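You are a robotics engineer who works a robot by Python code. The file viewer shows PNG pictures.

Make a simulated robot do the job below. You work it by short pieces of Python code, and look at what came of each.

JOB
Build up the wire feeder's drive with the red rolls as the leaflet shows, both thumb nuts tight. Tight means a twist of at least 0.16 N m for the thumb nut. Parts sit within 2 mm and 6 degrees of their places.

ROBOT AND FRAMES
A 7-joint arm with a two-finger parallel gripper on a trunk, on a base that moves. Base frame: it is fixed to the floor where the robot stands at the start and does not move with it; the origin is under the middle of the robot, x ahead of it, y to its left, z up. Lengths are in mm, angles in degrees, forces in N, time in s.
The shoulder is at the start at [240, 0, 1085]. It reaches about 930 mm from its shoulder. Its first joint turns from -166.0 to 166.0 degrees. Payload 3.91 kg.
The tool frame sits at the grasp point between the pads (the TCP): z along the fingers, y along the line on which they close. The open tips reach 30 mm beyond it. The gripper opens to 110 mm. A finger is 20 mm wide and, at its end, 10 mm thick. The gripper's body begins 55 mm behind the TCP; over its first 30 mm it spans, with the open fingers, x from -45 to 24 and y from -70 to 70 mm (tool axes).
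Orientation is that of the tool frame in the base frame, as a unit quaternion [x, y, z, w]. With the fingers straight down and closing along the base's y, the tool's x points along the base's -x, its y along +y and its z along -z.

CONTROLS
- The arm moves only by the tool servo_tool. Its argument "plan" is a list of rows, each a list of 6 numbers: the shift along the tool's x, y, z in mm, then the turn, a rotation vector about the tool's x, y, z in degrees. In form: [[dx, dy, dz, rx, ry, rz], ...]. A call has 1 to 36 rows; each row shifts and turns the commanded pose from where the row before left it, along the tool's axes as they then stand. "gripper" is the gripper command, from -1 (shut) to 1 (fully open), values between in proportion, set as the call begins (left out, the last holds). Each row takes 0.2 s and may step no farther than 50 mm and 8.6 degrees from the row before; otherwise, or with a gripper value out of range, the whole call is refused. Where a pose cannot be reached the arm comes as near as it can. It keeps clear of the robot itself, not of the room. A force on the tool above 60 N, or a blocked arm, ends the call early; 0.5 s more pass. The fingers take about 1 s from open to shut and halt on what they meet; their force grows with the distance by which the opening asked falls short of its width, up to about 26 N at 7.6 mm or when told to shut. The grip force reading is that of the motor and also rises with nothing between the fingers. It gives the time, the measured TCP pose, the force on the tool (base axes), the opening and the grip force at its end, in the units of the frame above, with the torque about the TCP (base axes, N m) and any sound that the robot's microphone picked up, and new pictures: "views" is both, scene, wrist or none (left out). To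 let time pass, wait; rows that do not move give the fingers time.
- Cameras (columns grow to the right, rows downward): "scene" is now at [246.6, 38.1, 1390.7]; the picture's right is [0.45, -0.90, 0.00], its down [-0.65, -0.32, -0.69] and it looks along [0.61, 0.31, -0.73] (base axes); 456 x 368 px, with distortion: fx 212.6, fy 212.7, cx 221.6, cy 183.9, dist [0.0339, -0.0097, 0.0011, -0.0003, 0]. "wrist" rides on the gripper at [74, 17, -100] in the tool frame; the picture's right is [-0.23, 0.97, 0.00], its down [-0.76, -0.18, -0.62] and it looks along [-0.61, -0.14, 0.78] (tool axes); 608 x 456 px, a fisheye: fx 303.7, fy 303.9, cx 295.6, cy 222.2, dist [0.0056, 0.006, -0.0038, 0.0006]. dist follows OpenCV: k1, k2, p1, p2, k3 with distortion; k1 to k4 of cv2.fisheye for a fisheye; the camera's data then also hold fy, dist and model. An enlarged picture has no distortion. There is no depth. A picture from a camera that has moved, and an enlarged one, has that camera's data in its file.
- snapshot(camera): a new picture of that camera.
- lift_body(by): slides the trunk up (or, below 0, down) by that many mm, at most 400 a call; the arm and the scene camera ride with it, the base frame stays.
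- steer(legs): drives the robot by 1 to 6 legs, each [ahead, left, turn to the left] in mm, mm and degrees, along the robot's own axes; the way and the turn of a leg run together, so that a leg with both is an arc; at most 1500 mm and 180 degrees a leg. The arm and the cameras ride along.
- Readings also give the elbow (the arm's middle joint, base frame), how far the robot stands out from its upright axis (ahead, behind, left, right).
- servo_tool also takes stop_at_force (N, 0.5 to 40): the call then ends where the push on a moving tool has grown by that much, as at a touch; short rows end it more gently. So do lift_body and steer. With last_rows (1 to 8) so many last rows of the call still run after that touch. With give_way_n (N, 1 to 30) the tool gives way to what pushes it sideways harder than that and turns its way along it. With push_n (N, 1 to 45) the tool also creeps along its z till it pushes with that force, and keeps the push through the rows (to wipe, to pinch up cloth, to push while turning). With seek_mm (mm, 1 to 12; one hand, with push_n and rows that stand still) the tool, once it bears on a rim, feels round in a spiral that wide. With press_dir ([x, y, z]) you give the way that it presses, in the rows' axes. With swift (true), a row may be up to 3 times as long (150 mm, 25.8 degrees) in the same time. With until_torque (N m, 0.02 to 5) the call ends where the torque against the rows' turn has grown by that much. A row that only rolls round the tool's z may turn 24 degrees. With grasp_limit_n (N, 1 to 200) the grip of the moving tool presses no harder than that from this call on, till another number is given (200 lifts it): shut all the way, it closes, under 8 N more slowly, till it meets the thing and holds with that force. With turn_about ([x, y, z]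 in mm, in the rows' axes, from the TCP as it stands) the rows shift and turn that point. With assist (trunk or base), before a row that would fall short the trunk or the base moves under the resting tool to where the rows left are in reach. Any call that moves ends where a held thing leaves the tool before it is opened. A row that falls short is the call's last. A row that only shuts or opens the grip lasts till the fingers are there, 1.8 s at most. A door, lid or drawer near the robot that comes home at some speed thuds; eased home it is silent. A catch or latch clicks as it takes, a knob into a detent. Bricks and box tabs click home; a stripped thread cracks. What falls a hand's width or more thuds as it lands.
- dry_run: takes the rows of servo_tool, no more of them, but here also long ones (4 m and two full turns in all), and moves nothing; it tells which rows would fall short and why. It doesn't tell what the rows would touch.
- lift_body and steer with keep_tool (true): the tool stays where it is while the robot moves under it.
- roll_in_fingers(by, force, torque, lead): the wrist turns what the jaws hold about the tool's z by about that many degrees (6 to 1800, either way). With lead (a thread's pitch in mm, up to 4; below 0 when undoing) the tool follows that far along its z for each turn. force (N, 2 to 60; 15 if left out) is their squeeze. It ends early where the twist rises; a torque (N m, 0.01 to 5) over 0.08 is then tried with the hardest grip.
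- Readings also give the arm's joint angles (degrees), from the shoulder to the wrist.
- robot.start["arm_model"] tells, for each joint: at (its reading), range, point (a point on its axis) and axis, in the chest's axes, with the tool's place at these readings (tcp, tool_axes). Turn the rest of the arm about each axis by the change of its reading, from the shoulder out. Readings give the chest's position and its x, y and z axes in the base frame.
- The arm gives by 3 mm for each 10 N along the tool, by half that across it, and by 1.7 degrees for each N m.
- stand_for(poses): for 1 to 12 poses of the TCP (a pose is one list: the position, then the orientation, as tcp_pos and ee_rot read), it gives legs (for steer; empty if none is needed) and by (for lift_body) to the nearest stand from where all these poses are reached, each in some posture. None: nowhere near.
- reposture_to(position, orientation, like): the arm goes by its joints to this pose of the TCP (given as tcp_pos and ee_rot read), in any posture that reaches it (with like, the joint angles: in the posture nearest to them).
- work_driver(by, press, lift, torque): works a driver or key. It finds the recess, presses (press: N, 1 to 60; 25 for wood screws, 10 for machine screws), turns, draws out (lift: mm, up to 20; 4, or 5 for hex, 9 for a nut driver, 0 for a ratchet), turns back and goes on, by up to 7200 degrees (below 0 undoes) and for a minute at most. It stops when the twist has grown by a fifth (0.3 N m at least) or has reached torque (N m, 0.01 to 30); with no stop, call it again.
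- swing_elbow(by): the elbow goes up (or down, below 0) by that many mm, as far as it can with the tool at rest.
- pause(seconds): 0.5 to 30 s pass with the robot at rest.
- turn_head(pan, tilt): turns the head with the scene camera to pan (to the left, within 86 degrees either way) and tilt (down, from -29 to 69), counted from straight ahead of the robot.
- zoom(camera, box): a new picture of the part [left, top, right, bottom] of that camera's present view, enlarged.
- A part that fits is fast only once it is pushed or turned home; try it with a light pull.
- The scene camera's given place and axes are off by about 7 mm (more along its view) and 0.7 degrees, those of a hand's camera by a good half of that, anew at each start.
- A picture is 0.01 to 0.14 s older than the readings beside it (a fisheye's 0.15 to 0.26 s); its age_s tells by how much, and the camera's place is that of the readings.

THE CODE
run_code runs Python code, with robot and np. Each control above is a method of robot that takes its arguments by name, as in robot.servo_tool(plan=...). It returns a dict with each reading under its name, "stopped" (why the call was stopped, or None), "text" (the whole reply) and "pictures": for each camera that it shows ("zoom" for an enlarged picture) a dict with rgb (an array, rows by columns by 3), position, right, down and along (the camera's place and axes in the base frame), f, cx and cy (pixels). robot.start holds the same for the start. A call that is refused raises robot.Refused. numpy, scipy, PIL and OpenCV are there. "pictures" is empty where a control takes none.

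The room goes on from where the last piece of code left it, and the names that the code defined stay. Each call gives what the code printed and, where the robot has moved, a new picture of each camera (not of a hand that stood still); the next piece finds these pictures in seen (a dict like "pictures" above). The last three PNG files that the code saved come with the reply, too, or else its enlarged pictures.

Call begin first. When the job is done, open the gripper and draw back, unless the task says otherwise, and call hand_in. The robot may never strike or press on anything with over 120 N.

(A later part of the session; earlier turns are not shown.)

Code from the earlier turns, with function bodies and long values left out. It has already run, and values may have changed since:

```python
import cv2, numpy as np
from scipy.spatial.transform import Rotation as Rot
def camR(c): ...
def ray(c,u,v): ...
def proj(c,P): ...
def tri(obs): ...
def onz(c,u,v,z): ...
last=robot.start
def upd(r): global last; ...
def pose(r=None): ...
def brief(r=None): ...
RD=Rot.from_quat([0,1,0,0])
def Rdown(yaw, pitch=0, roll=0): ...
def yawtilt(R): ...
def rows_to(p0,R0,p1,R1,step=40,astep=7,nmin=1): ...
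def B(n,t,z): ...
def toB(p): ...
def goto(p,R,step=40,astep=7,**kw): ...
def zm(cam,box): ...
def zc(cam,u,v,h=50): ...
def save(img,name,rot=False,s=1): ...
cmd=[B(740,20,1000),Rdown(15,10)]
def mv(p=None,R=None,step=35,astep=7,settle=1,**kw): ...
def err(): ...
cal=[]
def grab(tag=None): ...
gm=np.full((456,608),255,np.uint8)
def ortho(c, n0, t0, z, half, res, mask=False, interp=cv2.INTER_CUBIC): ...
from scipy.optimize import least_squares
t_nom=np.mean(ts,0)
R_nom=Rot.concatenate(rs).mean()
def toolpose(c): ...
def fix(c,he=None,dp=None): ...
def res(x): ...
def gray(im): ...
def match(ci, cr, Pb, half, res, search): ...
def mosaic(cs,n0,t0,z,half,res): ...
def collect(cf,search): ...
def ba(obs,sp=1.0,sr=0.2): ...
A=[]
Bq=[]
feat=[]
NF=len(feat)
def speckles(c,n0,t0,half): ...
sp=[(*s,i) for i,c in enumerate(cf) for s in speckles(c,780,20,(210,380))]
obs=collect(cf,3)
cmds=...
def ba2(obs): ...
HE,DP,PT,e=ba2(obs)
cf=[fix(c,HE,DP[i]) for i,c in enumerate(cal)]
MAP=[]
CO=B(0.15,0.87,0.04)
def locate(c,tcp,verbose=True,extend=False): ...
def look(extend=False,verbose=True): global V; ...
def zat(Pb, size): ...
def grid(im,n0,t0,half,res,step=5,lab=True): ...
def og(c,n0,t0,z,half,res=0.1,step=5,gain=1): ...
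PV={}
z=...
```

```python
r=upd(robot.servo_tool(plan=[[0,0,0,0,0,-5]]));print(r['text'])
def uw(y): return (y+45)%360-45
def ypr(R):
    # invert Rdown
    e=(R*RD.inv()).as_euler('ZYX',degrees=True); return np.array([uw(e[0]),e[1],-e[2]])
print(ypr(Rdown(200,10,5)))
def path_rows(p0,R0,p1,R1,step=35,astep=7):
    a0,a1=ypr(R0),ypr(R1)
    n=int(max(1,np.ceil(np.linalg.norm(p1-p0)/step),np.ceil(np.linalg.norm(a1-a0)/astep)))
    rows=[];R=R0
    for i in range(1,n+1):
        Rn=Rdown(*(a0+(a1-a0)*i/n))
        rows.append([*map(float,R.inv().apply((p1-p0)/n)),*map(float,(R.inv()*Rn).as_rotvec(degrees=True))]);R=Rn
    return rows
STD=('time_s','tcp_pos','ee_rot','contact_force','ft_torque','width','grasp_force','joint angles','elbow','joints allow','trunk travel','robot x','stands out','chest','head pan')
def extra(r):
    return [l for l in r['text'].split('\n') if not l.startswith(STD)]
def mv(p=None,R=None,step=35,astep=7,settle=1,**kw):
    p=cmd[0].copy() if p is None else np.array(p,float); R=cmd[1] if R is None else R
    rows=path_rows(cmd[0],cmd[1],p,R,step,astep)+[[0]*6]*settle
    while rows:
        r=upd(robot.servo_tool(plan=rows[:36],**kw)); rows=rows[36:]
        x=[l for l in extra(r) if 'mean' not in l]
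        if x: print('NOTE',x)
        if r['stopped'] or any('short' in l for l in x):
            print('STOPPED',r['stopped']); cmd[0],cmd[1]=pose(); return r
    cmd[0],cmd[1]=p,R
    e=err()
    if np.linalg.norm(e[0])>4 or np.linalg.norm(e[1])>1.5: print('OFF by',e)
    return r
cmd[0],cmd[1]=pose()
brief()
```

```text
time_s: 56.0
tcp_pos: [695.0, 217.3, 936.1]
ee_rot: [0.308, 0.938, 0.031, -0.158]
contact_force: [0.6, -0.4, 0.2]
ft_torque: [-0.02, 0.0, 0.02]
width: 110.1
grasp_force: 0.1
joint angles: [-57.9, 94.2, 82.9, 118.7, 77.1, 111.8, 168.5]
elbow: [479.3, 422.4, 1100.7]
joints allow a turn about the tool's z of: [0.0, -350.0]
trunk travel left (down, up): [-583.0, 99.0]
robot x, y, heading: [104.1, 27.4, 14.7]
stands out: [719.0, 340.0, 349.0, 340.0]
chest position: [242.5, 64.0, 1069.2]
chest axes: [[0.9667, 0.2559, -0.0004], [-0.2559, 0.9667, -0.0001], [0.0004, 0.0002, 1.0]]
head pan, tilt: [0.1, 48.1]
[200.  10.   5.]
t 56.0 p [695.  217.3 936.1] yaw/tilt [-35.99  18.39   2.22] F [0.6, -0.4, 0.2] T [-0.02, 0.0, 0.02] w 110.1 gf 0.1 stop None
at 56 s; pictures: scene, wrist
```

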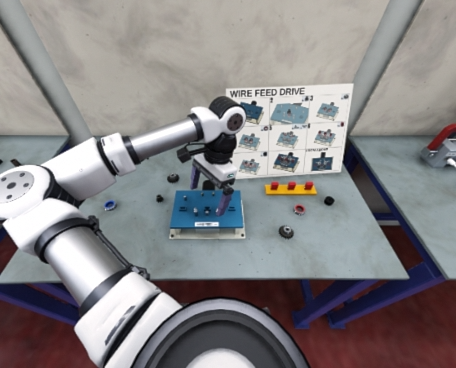

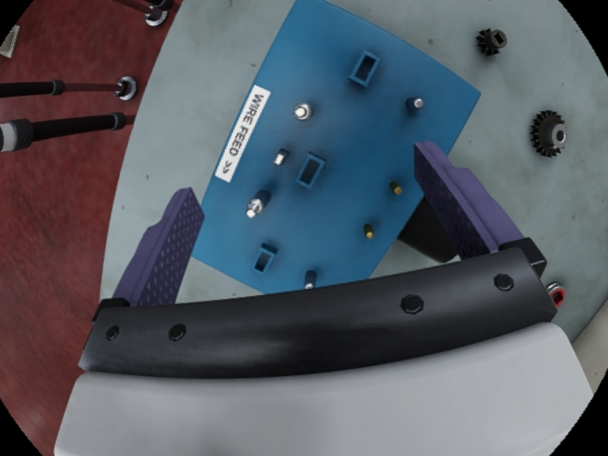

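```python
def locate(c,tcp,verbose=True,extend=False):
    p0,R0=toolpose(c)
    d0=np.r_[(CO+(tcp[0]-p0))/2,(tcp[1]*R0.inv()).as_rotvec(degrees=True)/2]
    d=d0;e=0
    for it in range(2):
        f=fix(c,HE,d);Ps=[];U=[]
        for m in MAP:
            uv=proj(f,m['P'])[0]
            if not(8<uv[0]<600 and 8<uv[1]<330) or gm[int(uv[1]),int(uv[0])]==0: continue
            if np.linalg.norm(m['P']-f['position'])>420: continue
            r=match(f,m['ref'],m['Pb'],m['h'],0.5,3 if it==0 else 1.5)
            if r and r[1]>0.8: Ps.append(m['P']);U.append(r[0])
        if len(Ps)<3: break
        Ps=np.array(Ps);U=np.array(U)
        def res(d): return np.r_[(proj(fix(c,HE,d),Ps)-U).ravel()/0.18,(d-d0)/np.array([.7]*3+[.08]*3)]
        s=least_squares(res,d,loss='soft_l1',f_scale=1.5);d=s.x;e=np.median(np.abs(s.fun[:-6]))*.18
    if verbose: print('located with',len(Ps),'pts, res %.2f'%e,'corr',np.round(toB(d[:3]-d0[:3]),2),np.round(d[3:]-d0[3:],2))
    f=fix(c,HE,d);f['dp']=d
    if extend:
        q=toB(f['position'])
        for dd,n,t in sorted(speckles(f,q[0],q[1],(250,250)),reverse=True):
            if all(np.hypot(n-m['Pb'][0],t-m['Pb'][1])>10 for m in MAP): MAP.append(dict(P=B(n,t,800.2),Pb=np.array([n,t,800.2]),h=7,ref=f))
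    return f
def look(extend=False,verbose=True):
    global V
    c=grab();V=locate(c,c['tcp'],verbose,extend)
    p,R=V['tool']
    if verbose: print('tool',np.round(toB(p),2),np.round(ypr(R),2),'cmd',np.round(toB(cmd[0]),2),np.round(ypr(cmd[1]),2))
    return V
PV['D']=PV['Bv']
for name,(n,t,z,yaw,pi) in dict(C=(720,45,935,105,0),Bv=(715,36,935,195,5)).items():
    mv(B(n,t,z),Rdown(yaw,pi));look()
    PV[name]=dict(base=V,mid=zat((708,34,880),50),back=zat((770,34,872),35),L=zat((742,102,872),35),R=zat((742,-35,872),35))
save(np.hstack([PV[k]['mid']['rgb'] for k in ('C','Bv')]),'a.png')
save(np.vstack([og(PV[k]['mid'],708,34,895,(20,50),0.1) for k in ('A','C','Bv')]),'b.png')
```

```text
located with 7 pts, res 0.07 corr [0.21 0.76 1.47] [0.08 0.05 0.09]
tool [720.92  45.35 936.15] [105.34   0.15   0.07] cmd [720.  45. 935.] [105.   0.  -0.]
located with 19 pts, res 0.10 corr [1.48 1.94 1.51] [0.02 0.17 0.12]
tool [715.64  36.84 935.98] [195.6    4.77  -0.1 ] cmd [715.  36. 935.] [195.   5.  -0.]
at 65 s; pictures: scene, wrist, a.png, b.png
```

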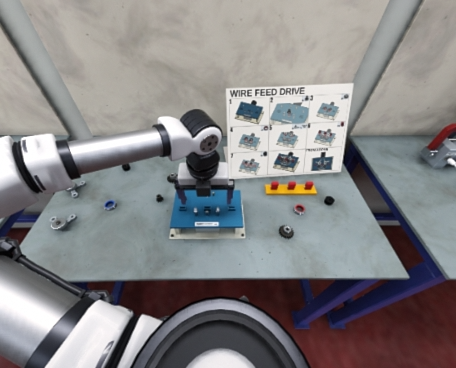

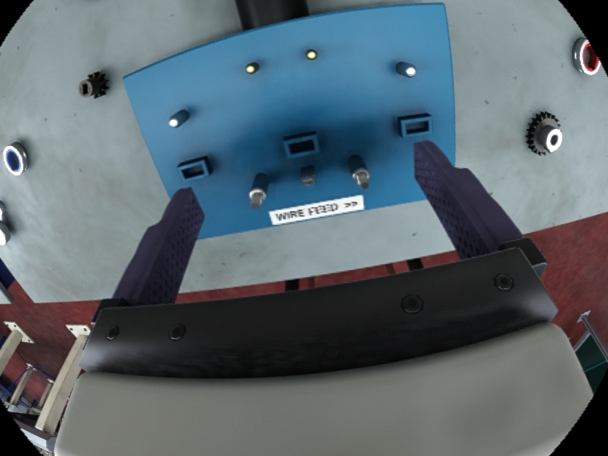

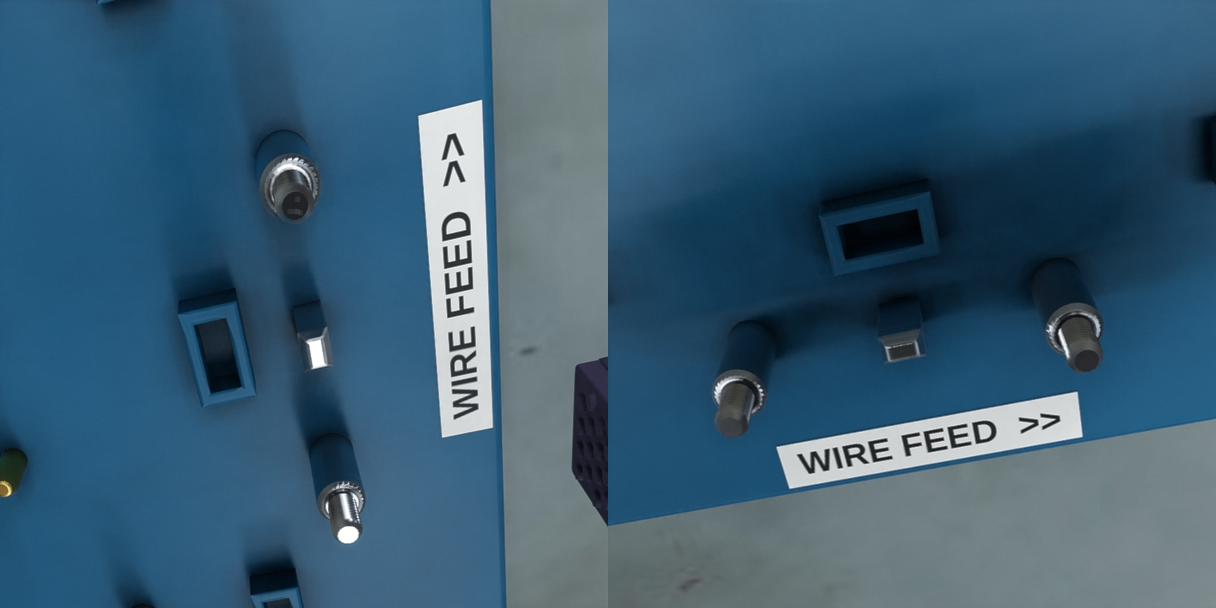

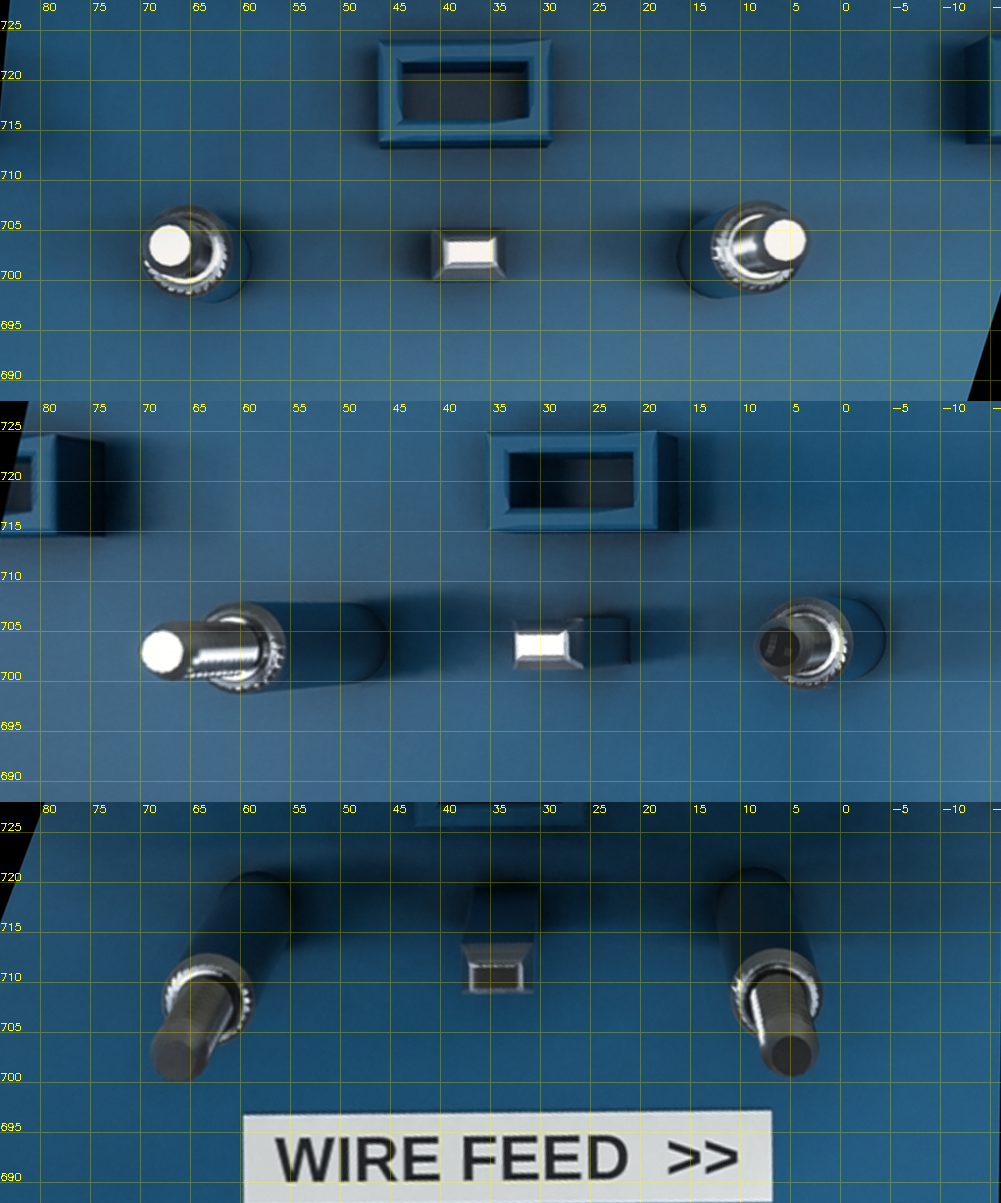

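```python
for m in MAP: m['Pb']=toB(m['P'])
for i in (0,6,10,14):
    f=locate(cal[i],cal[i]['tcp']);print(toB(f['dp'][:3]-DP[i,:3]),f['dp'][3:]-DP[i,3:])
def relocate(D):
    b=D['base'];raw=dict(b)
    # recover the raw camera data from the stored correction
    p,R=b['tool'];d=b['dp'];p0=p-d[:3];R0=Rot.from_rotvec(-d[3:],degrees=True)*R
    M=(R0*R_nom).as_matrix();raw['position']=p0+R0.apply(t_nom);raw['right'],raw['down'],raw['along']=M.T
    f=locate(raw,b['tcp']);D['base']=f
    for k in D:
        if k!='base':
            for q in('position','right','down','along','tool'): D[k][q]=f[q]
    print(toB(f['tool'][0]),ypr(f['tool'][1]))
for k in PV: relocate(PV[k])
save(np.vstack([og(PV[k]['mid'],708,34,896,(16,50),0.1) for k in ('A','C','Bv','D')]),'b.png')
```

```text
located with 26 pts, res 0.12 corr [-0.01  0.36 -0.55] [-0.05  0.06  0.04]
[ 0.096 -0.082  0.08 ] [0.021 0.042 0.017]
located with 23 pts, res 0.08 corr [ 0.03 -0.13 -0.8 ] [0.04 0.03 0.03]
[ 0.004 -0.017 -0.024] [-0.009  0.006  0.013]
located with 12 pts, res 0.09 corr [-0.16  0.07  0.34] [ 0.07 -0.01  0.02]
[-0.032 -0.114 -0.069] [0.067 0.005 0.004]
located with 31 pts, res 0.09 corr [0.01 0.15 0.45] [ 0.03 -0.04  0.03]
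[-0.011 -0.089  0.1  ] [0.02  0.003 0.012]
located with 29 pts, res 0.06 corr [0.33 0.55 0.64] [0.03 0.08 0.04]
[730.366  29.541 936.078] [15.069 19.737 -0.309]
located with 27 pts, res 0.09 corr [0.86 1.09 0.56] [0.05 0.08 0.01]
[715.016  35.992 935.028] [195.482   4.87   -0.096]
located with 14 pts, res 0.08 corr [0.11 0.25 0.5 ] [ 0.04  0.06 -0.01]
[720.817  44.843 935.175] [105.253   0.183   0.049]
located with 15 pts, res 0.15 corr [0.13 0.06 0.17] [-0.03  0.06  0.05]
[728.255  31.293 934.929] [-41.302  18.133   3.94 ]
at 65 s; pictures: b.png
```

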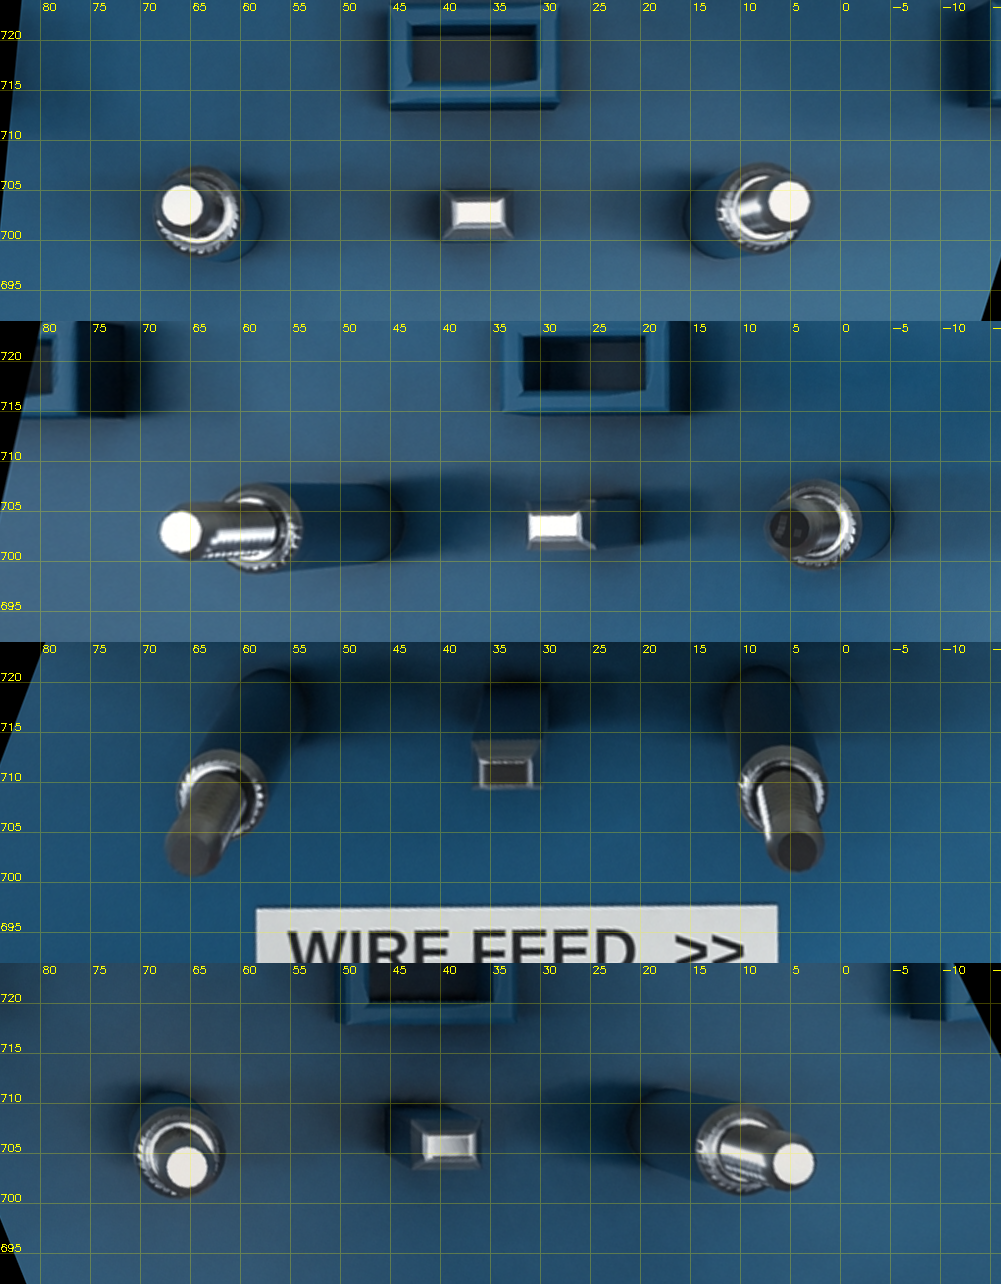

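```python
def shift(c1,c2,Pb,half,res=0.15,search=2):
    T=cv2.GaussianBlur(gray(ortho(c1,*Pb,half,res)),(0,0),3);I=cv2.GaussianBlur(gray(ortho(c2,*Pb,half+search,res)),(0,0),3)
    M=cv2.matchTemplate(I,T,cv2.TM_CCOEFF_NORMED);y,x=np.unravel_index(M.argmax(),M.shape)
    dx=(M[y,x-1]-M[y,x+1])/(2*(M[y,x-1]-2*M[y,x]+M[y,x+1]));dy=(M[y-1,x]-M[y+1,x])/(2*(M[y-1,x]-2*M[y,x]+M[y+1,x]))
    return np.array([Pb[0]-(y+dy-(M.shape[0]-1)/2)*res,Pb[1]-(x+dx-(M.shape[1]-1)/2)*res,Pb[2]]),M[y,x]
for k in PV:
    for Pb in [(674,55,862.7),(674,15,862.7),(724,34,870.5)]:
        q,s=shift(PV[k]['mid'],PV[k]['base'],Pb,7)
        q2,s2=shift(PV['A']['mid'],PV[k]['mid'],Pb,7)
        print(k,q-Pb,round(s,2),'px',proj(PV[k]['base'],B(*q))[0]-proj(PV[k]['base'],B(*Pb))[0],' vs A',q2-Pb,round(s2,2))
    print({a:PV[k]['mid'][a] for a in('f','cx','cy')})
```

```text
A [-0.313 -0.282  0.   ] 0.94 px [-0.556 -0.405]  vs A [0.008 0.006 0.   ] 0.99
A [-0.368 -0.233  0.   ] 0.98 px [-0.487 -0.475]  vs A [ 0.001 -0.036  0.   ] 1.0
A [-0.308 -0.1    0.   ] 0.96 px [-0.261 -0.458]  vs A [0.053 0.019 0.   ] 0.99
{'f': 931.4, 'cx': 269.0, 'cy': 566.6}
Bv [0.714 0.227 0.   ] 0.94 px [-0.559 -0.81 ]  vs A [-0.915 -0.687  0.   ] 0.99
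Bv [0.657 0.377 0.   ] 0.97 px [-0.673 -0.733]  vs A [-0.914 -0.808  0.   ] 0.99
Bv [0.284 0.395 0.   ] 0.98 px [-0.768 -0.322]  vs A [-0.888 -0.494  0.   ] 0.79
{'f': 967.2, 'cx': 252.2, 'cy': 478.8}
C [ 0.397 -0.419  0.   ] 0.94 px [-0.67  -0.504]  vs A [-0.659  0.148  0.   ] 0.99
C [ 0.295 -0.34   0.   ] 0.98 px [-0.579 -0.494]  vs A [-0.666 -0.008  0.   ] 0.99
C [ 0.235 -0.429  0.   ] 0.98 px [-0.571 -0.594]  vs A [-0.646  0.147  0.   ] 0.8
{'f': 847.3, 'cx': 219.6, 'cy': 602.5}
D [-0.404  0.089  0.   ] 0.95 px [-0.526 -0.355]  vs A [ 0.065 -0.432  0.   ] 0.99
D [-0.453  0.198  0.   ] 0.98 px [-0.512 -0.53 ]  vs A [ 0.017 -0.483  0.   ] 0.99
D [-0.427  0.156  0.   ] 0.95 px [-0.544 -0.516]  vs A [-0.037 -0.054  0.   ] 0.88
{'f': 969.9, 'cx': 356.7, 'cy': 509.0}
at 65 s; pictures: none, as the robot has not moved
```

```python
def zfix(z,base):
    if z.get('fixed'): return z
    o,d=ray(z,z['rgb'].shape[1]/2,z['rgb'].shape[0]/2);uv=proj(base,o+100*d)[0]
    o,d2=ray(base,uv[0]+0.55,uv[1]+0.52);s=proj(z,o+100*d2)[0]-proj(z,o+100*d)[0]
    z['cx']+=s[0];z['cy']+=s[1];z['fixed']=True;return z
def zat(Pb,size):
    P=B(*Pb);uv=proj(V,P)[0];h=max(size/np.linalg.norm(P-V['position'])*304,25)
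    box=[max(0,uv[0]-h),max(0,uv[1]-h),min(608,uv[0]+h),min(456,uv[1]+h)]
    z=zm('wrist',box)
    for k in('position','right','down','along','tool'): z[k]=V[k]
    return zfix(z,V)
for k in PV:
    for q in PV[k]:
        if q!='base': zfix(PV[k][q],PV[k]['base'])
def trio(lst):
    # (cam, n,t,z) points read off rectified pictures
    p,e=tri([(c,*proj(c,B(n,t,z))[0]) for c,n,t,z in lst]);return toB(p),np.round(e,2)
def blob(c,n,t,z,half=4,res=0.05,ch=0):
    im=ortho(c,n,t,z,half,res)[...,ch].astype(float);im=cv2.GaussianBlur(im,(0,0),2)
    m=(im>im.max()*0.75).astype(np.uint8);k,lab,st,ce=cv2.connectedComponentsWithStats(m);i=1+st[1:,4].argmax()
    return n+half-ce[i][1]*res,t+half-ce[i][0]*res,2*np.sqrt(st[i,4]/np.pi)*res
for nm,(n,t,z),ks in [('axL',(703.3,65.5,896),['A','C','D']),('axR',(703.6,4.8,896),['A','D'])]:
    L=[(PV[k]['mid'],*blob(PV[k]['mid'],n,t,z,3)[:2],z) for k in ks];print(nm,[np.round(l[1:3],2) for l in L],trio(L))
L=[(PV[k]['mid'],*blob(PV[k]['mid'],703.5,35,878,4)[:2],878) for k in ['A','C']];print([np.round(l[1:3],2) for l in L],trio(L))
ks=('A','C','Bv','D')
save(np.vstack([np.hstack([og(PV[k]['mid'],703,65,896,8,0.06,2),og(PV[k]['mid'],703,5,896,8,0.06,2),og(PV[k]['mid'],703,35,877,8,0.06,2),og(PV[k]['mid'],724,35,870.5,(8,12),0.06,2)]) for k in ks]),'a.png')
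save(np.vstack([np.hstack([og(PV[k]['L'],742,102,877,(28,16),0.15),og(PV[k]['back'],765,34,877,(28,26),0.15),og(PV[k]['R'],742,-35,877,(28,16),0.15)]) for k in ks[:3]]),'b.png')
```

```text
axL [array([703.18,  65.57]), array([703.21,  65.52]), array([703.27,  65.47])] (array([703.223,  65.519, 896.014]), array([0.06, 0.01, 0.07]))
axR [array([703.55,   4.91]), array([703.57,   4.85])] (array([703.566,   4.92 , 896.104]), array([0.03, 0.03]))
[array([703.38,  35.15]), array([703.32,  35.77])] (array([703.334,  35.213, 879.337]), array([0.02, 0.02]))
at 65 s; pictures: a.png, b.png
```

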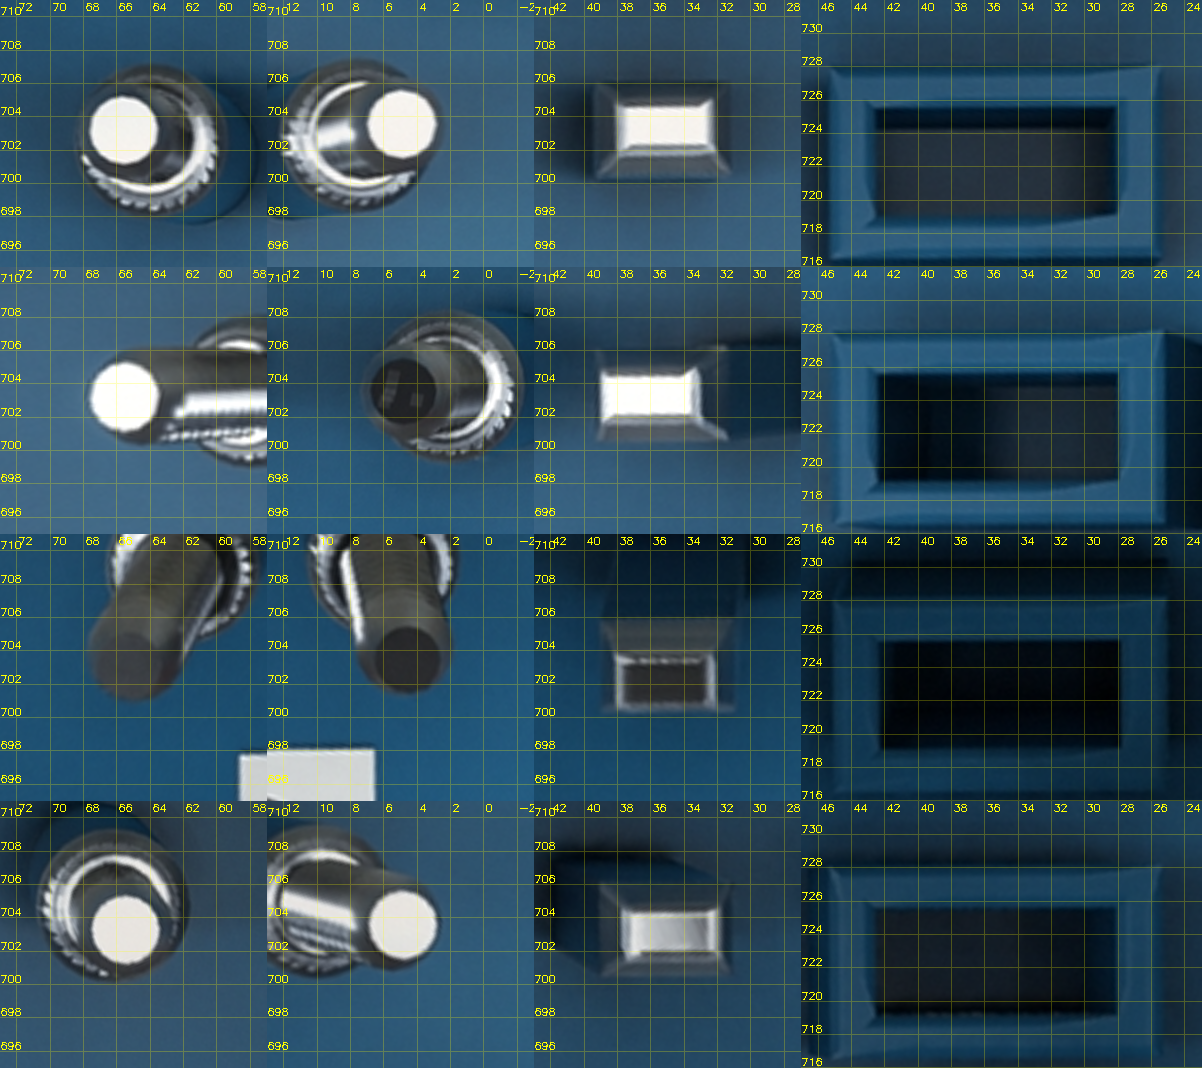

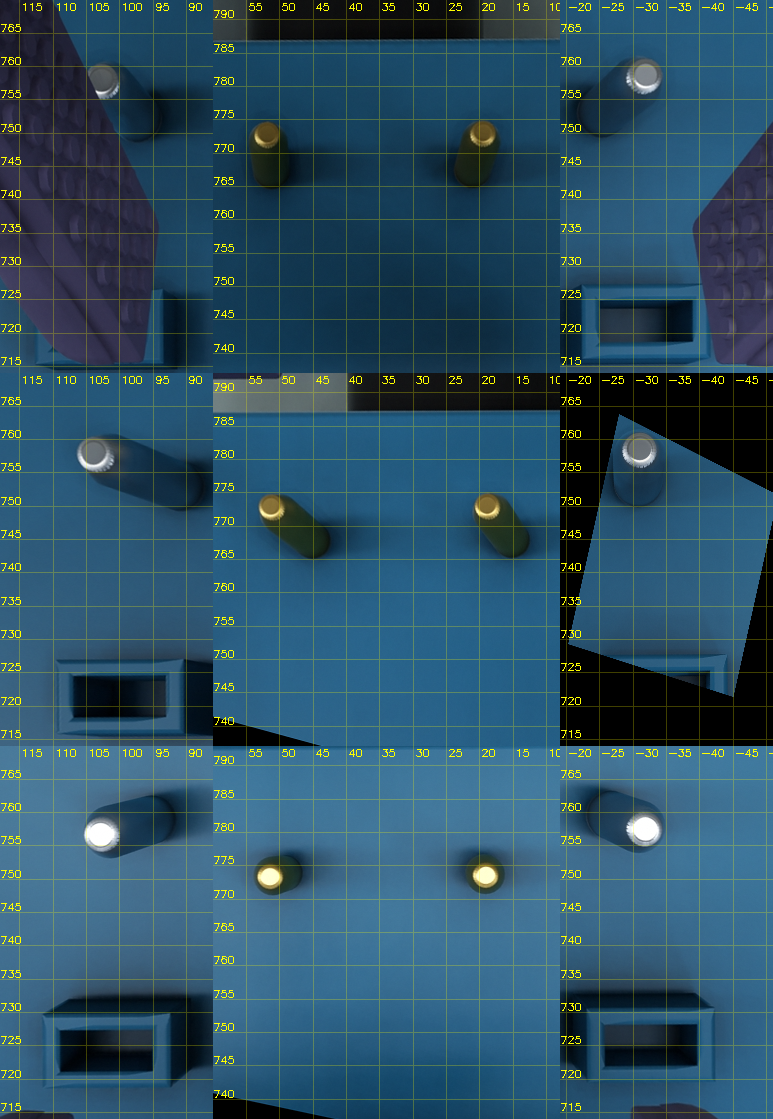

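```python
for nm,key,L in [('pinL','L',[(758.05,102.45),(757.9,103.65),(756.7,102.9)]),('brL','back',[(772.95,51.85),(772.95,51.25),(773.4,51.4)]),('brR','back',[(773.1,19.45),(773.1,18.85),(773.55,19.15)]),('pinR','R',[(758.65,-31.85),(758.5,-30.95),(757.45,-31.85)])]:
    print(nm,trio([(PV[k][key],*q,877) for k,q in zip(ks,L)]))
save(np.vstack([np.hstack([og(PV[k]['L'],722,103,870.5,(8,13),0.06,2,1.3),og(PV[k]['mid'],722,35,870.5,(8,13),0.06,2,1.3),og(PV[k]['R'],722,-33,870.5,(8,13),0.06,2,1.3)]) for k in ks[:3]]),'a.png')
mv(B(770,150,930),Rdown(105,0));mv(B(790,200,880),Rdown(15,0));look(extend=True);print(last['joint angles'])
```

```text
pinL (array([757.097, 101.591, 879.533]), array([0.04, 0.06, 0.06]))
brL (array([773.382,  51.755, 875.959]), array([0.15, 0.02, 0.17]))
brR (array([773.549,  19.203, 875.919]), array([0.11, 0.03, 0.09]))
pinR (array([757.773, -30.941, 879.348]), array([0.08, 0.05, 0.11]))
OFF by (array([11.018, -9.425,  9.9  ]), array([ 2.731, -2.3  , -2.962]))
located with 6 pts, res 0.09 corr [-0.23  0.18 -0.54] [ 0.07  0.06 -0.12]
tool [800.27 191.5  889.09] [18.35 -2.37  3.08] cmd [790. 200. 880.] [15.  0. -0.]
[-78.6, 91.7, 89.2, 107.0, 86.7, 86.5, 148.2]
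at 71 s; pictures: scene, wrist, a.png
```

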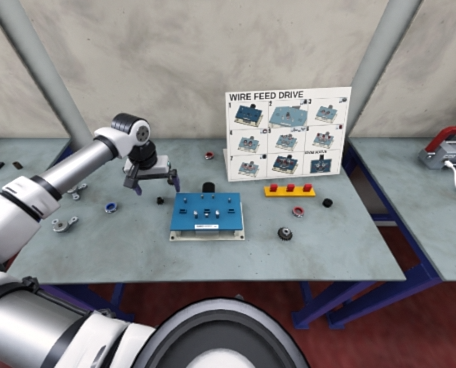

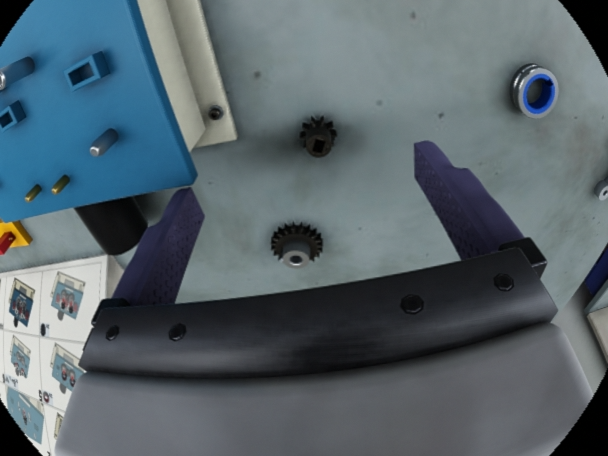

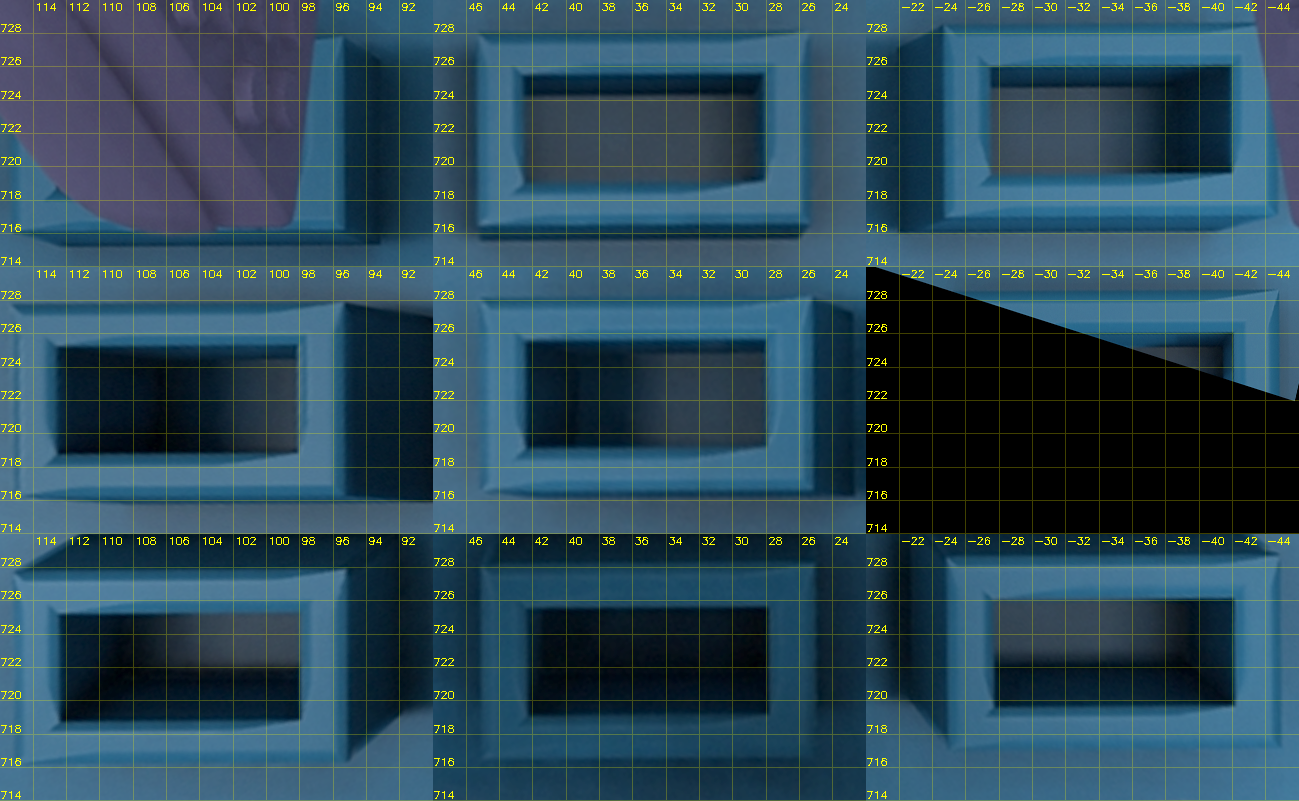

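```python
AXL=np.array([703.22,65.52]);AXR=np.array([703.57,4.92]);SH=np.array([703.38,35.22]);PYAW=15.33
PINL=np.array([757.1,101.59]);BRL=np.array([773.38,51.75]);BRR=np.array([773.55,19.2]);PINR=np.array([757.77,-30.94])
SOL=np.array([722.0,105.3]);SOC=np.array([722.37,35.3]);SOR=np.array([722.8,-34.75])
r=upd(robot.servo_tool(plan=[[0]*6]*2));print(r['text']);print(err())
p0,R0=pose()
print(robot.dry_run(plan=path_rows(p0,R0,cmd[0],cmd[1]))['text'])
```

```text
time_s: 71.8
tcp_pos: [723.6, 391.9, 889.6]
ee_rot: [-0.16, 0.987, -0.024, 0.026]
contact_force: [35.3, -11.8, 17.9]
mean force: [35.25, -11.16, 17.18]
ft_torque: [-1.26, -1.08, 1.92]
width: 110.2
grasp_force: 0.1
joint angles: [-78.6, 91.7, 89.2, 107.0, 86.7, 86.5, 148.1]
elbow: [351.6, 449.8, 1091.5]
joints allow a turn about the tool's z of: [20.0, -320.0]
trunk travel left (down, up): [-598.0, 84.0]
robot x, y, heading: [104.1, 27.4, 14.7]
stands out: [732.0, 340.0, 410.0, 340.0]
chest position: [244.4, 64.6, 1079.1]
chest axes: [[0.9668, 0.2557, -0.0007], [-0.2557, 0.9668, 0.0015], [0.0011, -0.0013, 1.0]]
head pan, tilt: [0.1, 48.1]
(array([10.375, -8.735,  9.6  ]), array([ 3.115, -2.595, -3.415]))
every row is in reach
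at 72 s; pictures: scene, wrist
```

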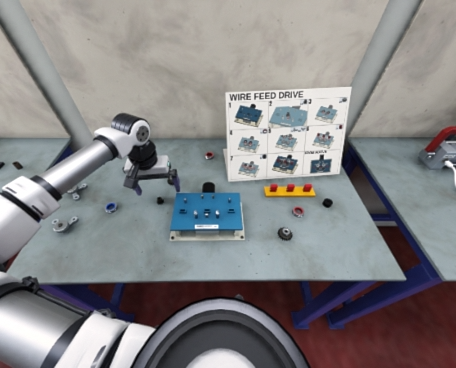

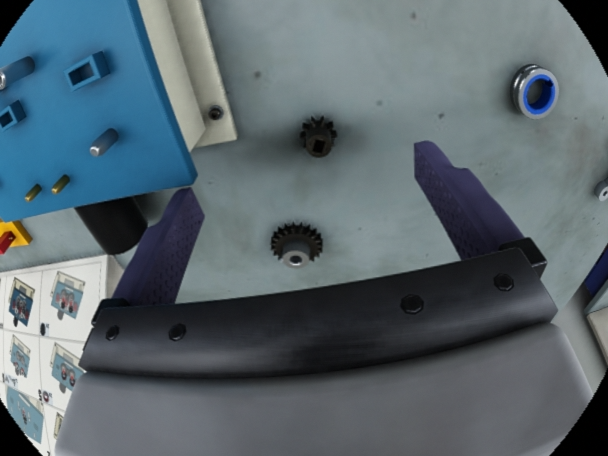

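```python
p0,R0=pose()
mv(p0+B(3,0,5),R0,step=6,astep=2);brief()
mv(cmd[0]+B(0,5,40),None,step=15);brief()
mv(B(790,215,930),Rdown(15,0));brief();look(extend=True)
```

```text
t 73.1 p [725.6 393.7 895.5] yaw/tilt [18.7  -2.63  3.1 ] F [0.5, 0.0, 0.2] T [-0.01, 0.01, -0.01] w 110.1 gf 0.0 stop None
t 74.2 p [724.  398.  935.2] yaw/tilt [18.48 -2.52  3.08] F [0.6, -0.4, 0.9] T [0.02, 0.0, -0.03] w 110.1 gf 0.1 stop None
t 74.9 p [705.6 412.8 930.2] yaw/tilt [15.4   0.14  0.21] F [0.0, -0.7, -1.2] T [0.02, -0.01, 0.0] w 110.1 gf 0.1 stop None
located with 15 pts, res 0.13 corr [0.87 0.08 0.42] [ 0.04  0.02 -0.06]
tool [789.22 215.67 930.57] [15.31  0.18  0.17] cmd [790. 215. 930.] [15.  0. -0.]
at 75 s; pictures: scene, wrist
```

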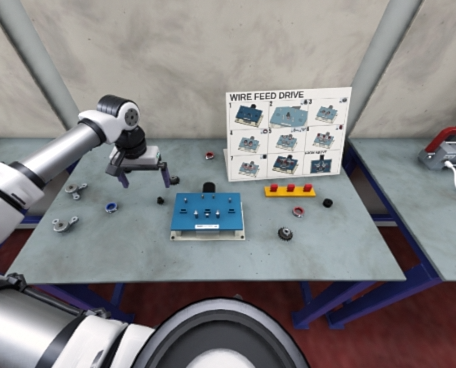

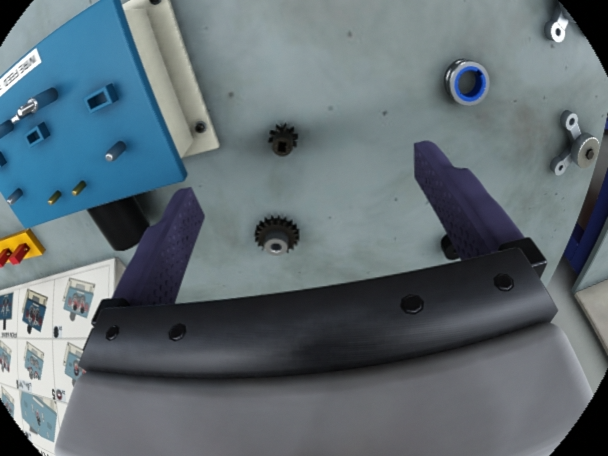

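```python
_mv=mv
def handpts(p,R,w):
    P=[(x,s*(w/2+y),z) for x in(-10,10) for s in(-1,1) for y,z in((0,30),(10,30),(16,0),(22,-55))]
    P+=[(x,y,z) for x in(-45,0,24) for y in(-70,0,70) for z in(-55,-85)]+[(95,y,-85) for y in (-10,40)]
    return np.array([toB(q) for q in R.apply(np.array(P,float))+p])
def unsafe(p,R,w):
    q=handpts(p,R,w);n,t,z=q.T
    a=(n>645)&(n<808)&(t>-85)&(t<150)&(z<925)
    b=(n>790)&(n<880)&(t>0)&(t<70)&(z<870)
    c=(z<800.5)
    d=(t<-15)&(t>-420)&(z<1090)&(n>885+(z-800)*0.2)
    return 'plate' if a.any() else 'motor' if b.any() else 'bench' if c.any() else 'leaflet' if d.any() else None
def mv(p=None,R=None,near=False,**kw):
    p=cmd[0].copy() if p is None else np.array(p,float); R=cmd[1] if R is None else R
    if not near:
        a0,a1=ypr(cmd[1]),ypr(R);w=max(last['width'],(kw.get('gripper',-1)+1)*55)
        for s in np.linspace(0,1,25)[1:]:
            u=unsafe(cmd[0]+(p-cmd[0])*s,Rdown(*(a0+(a1-a0)*s)),w)
            if u: raise RuntimeError('path too near the '+u+' at %.2f'%s)
    r=_mv(p,R,**kw)
    F=np.linalg.norm(r['contact_force'])
    if F>4:
        print('FORCE',np.round(toB(r['contact_force']),1))
        if not near: raise RuntimeError('unexpected force')
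    return r
def gw(w): return float(np.clip(w/55-1,-1,1))
mv(B(810,215,900),Rdown(15,10),gripper=gw(70));look(extend=True)
G={}
G['p1']=zat((778,205,812),22);G['g1']=zat((875,195,812),30)
mv(B(850,225,900),Rdown(105,0));look(extend=True)
mv(B(780,235,900),Rdown(105,0));look(extend=True)
G['p2']=zat((778,205,812),22);G['g2']=zat((875,195,812),30)
save(np.vstack([np.hstack([cv2.resize(G[k]['rgb'],(608,608)) for k in kk]) for kk in(('p1','p2'),('g1','g2'))]),'a.png')
```

```text
Traceback (most recent call last):
  File "code31", line 28, in <module>
    mv(B(810,215,900),Rdown(15,10),gripper=gw(70));look(extend=True)
    ~~^^^^^^^^^^^^^^^^^^^^^^^^^^^^^^^^^^^^^^^^^^^^
  File "code31", line 20, in mv
    if u: raise RuntimeError('path too near the '+u+' at %.2f'%s)
          ^^^^^^^^^^^^^^^^^^^^^^^^^^^^^^^^^^^^^^^^^^^^^^^^^^^^^^^
RuntimeError: path too near the plate at 0.04
at 75 s; pictures: none, as the robot has not moved
```

```python
def grip(w,**kw):
    r=upd(robot.servo_tool(plan=[[0]*6],gripper=gw(w),**kw))
    w0=r['width']
    for i in range(5):
        r=upd(robot.servo_tool(plan=[[0]*6]*2))
        if abs(r['width']-w0)<0.25: break
        w0=r['width']
    return r
grip(60);brief()
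mv(B(810,215,900),Rdown(15,10));look(extend=True)
G={}
G['p1']=zat((778,205,812),22);G['g1']=zat((875,195,812),30)
mv(B(825,235,900),Rdown(105,0));look(extend=True)
G['p2']=zat((778,205,812),22);G['g2']=zat((875,195,812),30)
save(np.vstack([np.hstack([cv2.resize(G[k]['rgb'],(608,608)) for k in kk]) for kk in(('p1','p2'),('g1','g2'))]),'a.png')
```

```text
t 77.0 p [705.6 412.8 930.5] yaw/tilt [15.4   0.14  0.21] F [-0.3, -0.8, 0.0] T [0.04, -0.01, 0.04] w 60.6 gf 0.0 stop None
located with 13 pts, res 0.09 corr [ 1.13  0.66 -0.12] [-0.02  0.03  0.06]
tool [808.62 215.29 899.9 ] [15.37 10.04  0.13] cmd [810. 215. 900.] [15. 10. -0.]
located with 17 pts, res 0.08 corr [-0.09  0.88 -0.79] [-0.05 -0.04 -0.04]
tool [823.86 236.12 899.75] [105.32   0.22  -0.02] cmd [825. 235. 900.] [105.   0.  -0.]
at 82 s; pictures: scene, wrist, a.png
```

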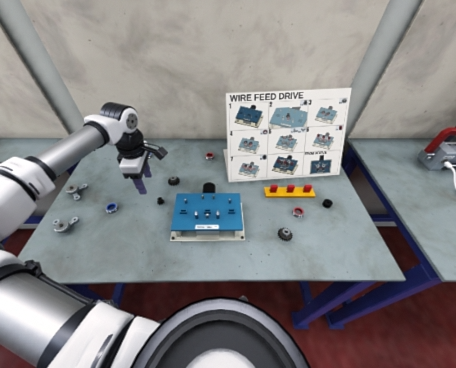

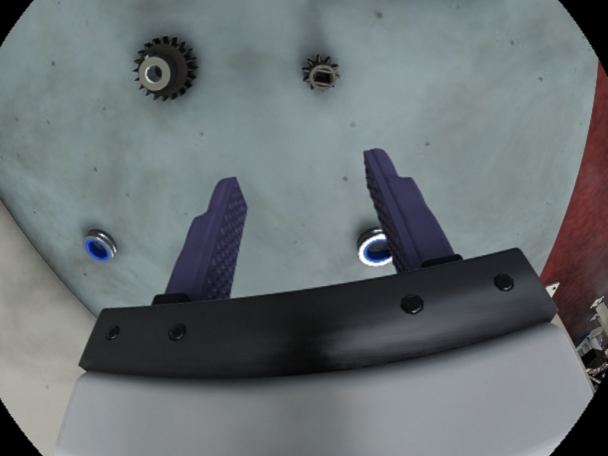

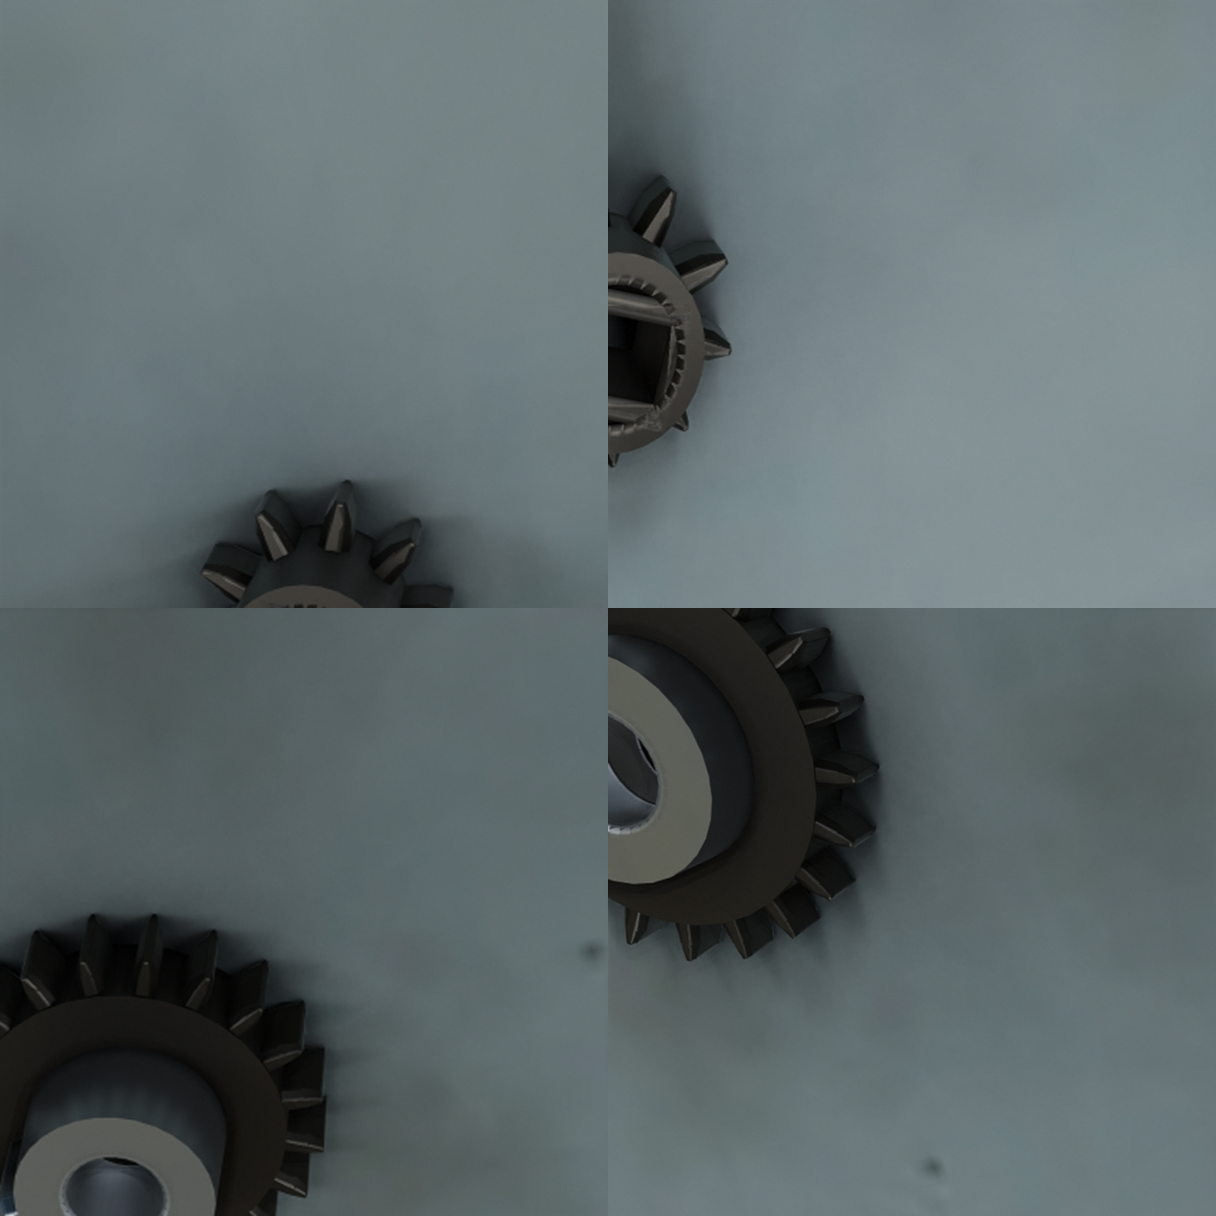

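```python
G['p2']=zat((805,203,812),22);G['g2']=zat((902,173,812),32)
mv(B(850,205,900),Rdown(15,10));look(extend=True)
G['p1']=zat((805,203,812),22);G['g1']=zat((902,173,812),32)
save(np.vstack([np.hstack([og(G[k],805,203,z,16,0.07,2,1.8) for z in (808,816,822)]) for k in('p1','p2')]),'a.png')
save(np.vstack([np.hstack([og(G[k],902,173,z,26,0.11,5,1.8) for z in (808,812,824)]) for k in('g1','g2')]),'b.png')
```

```text
located with 18 pts, res 0.13 corr [ 0.05  0.19 -0.57] [ 0.04 -0.01 -0.04]
tool [848.95 205.   900.15] [15.44  9.86 -0.02] cmd [850. 205. 900.] [15. 10. -0.]
at 86 s; pictures: scene, wrist, a.png, b.png
```

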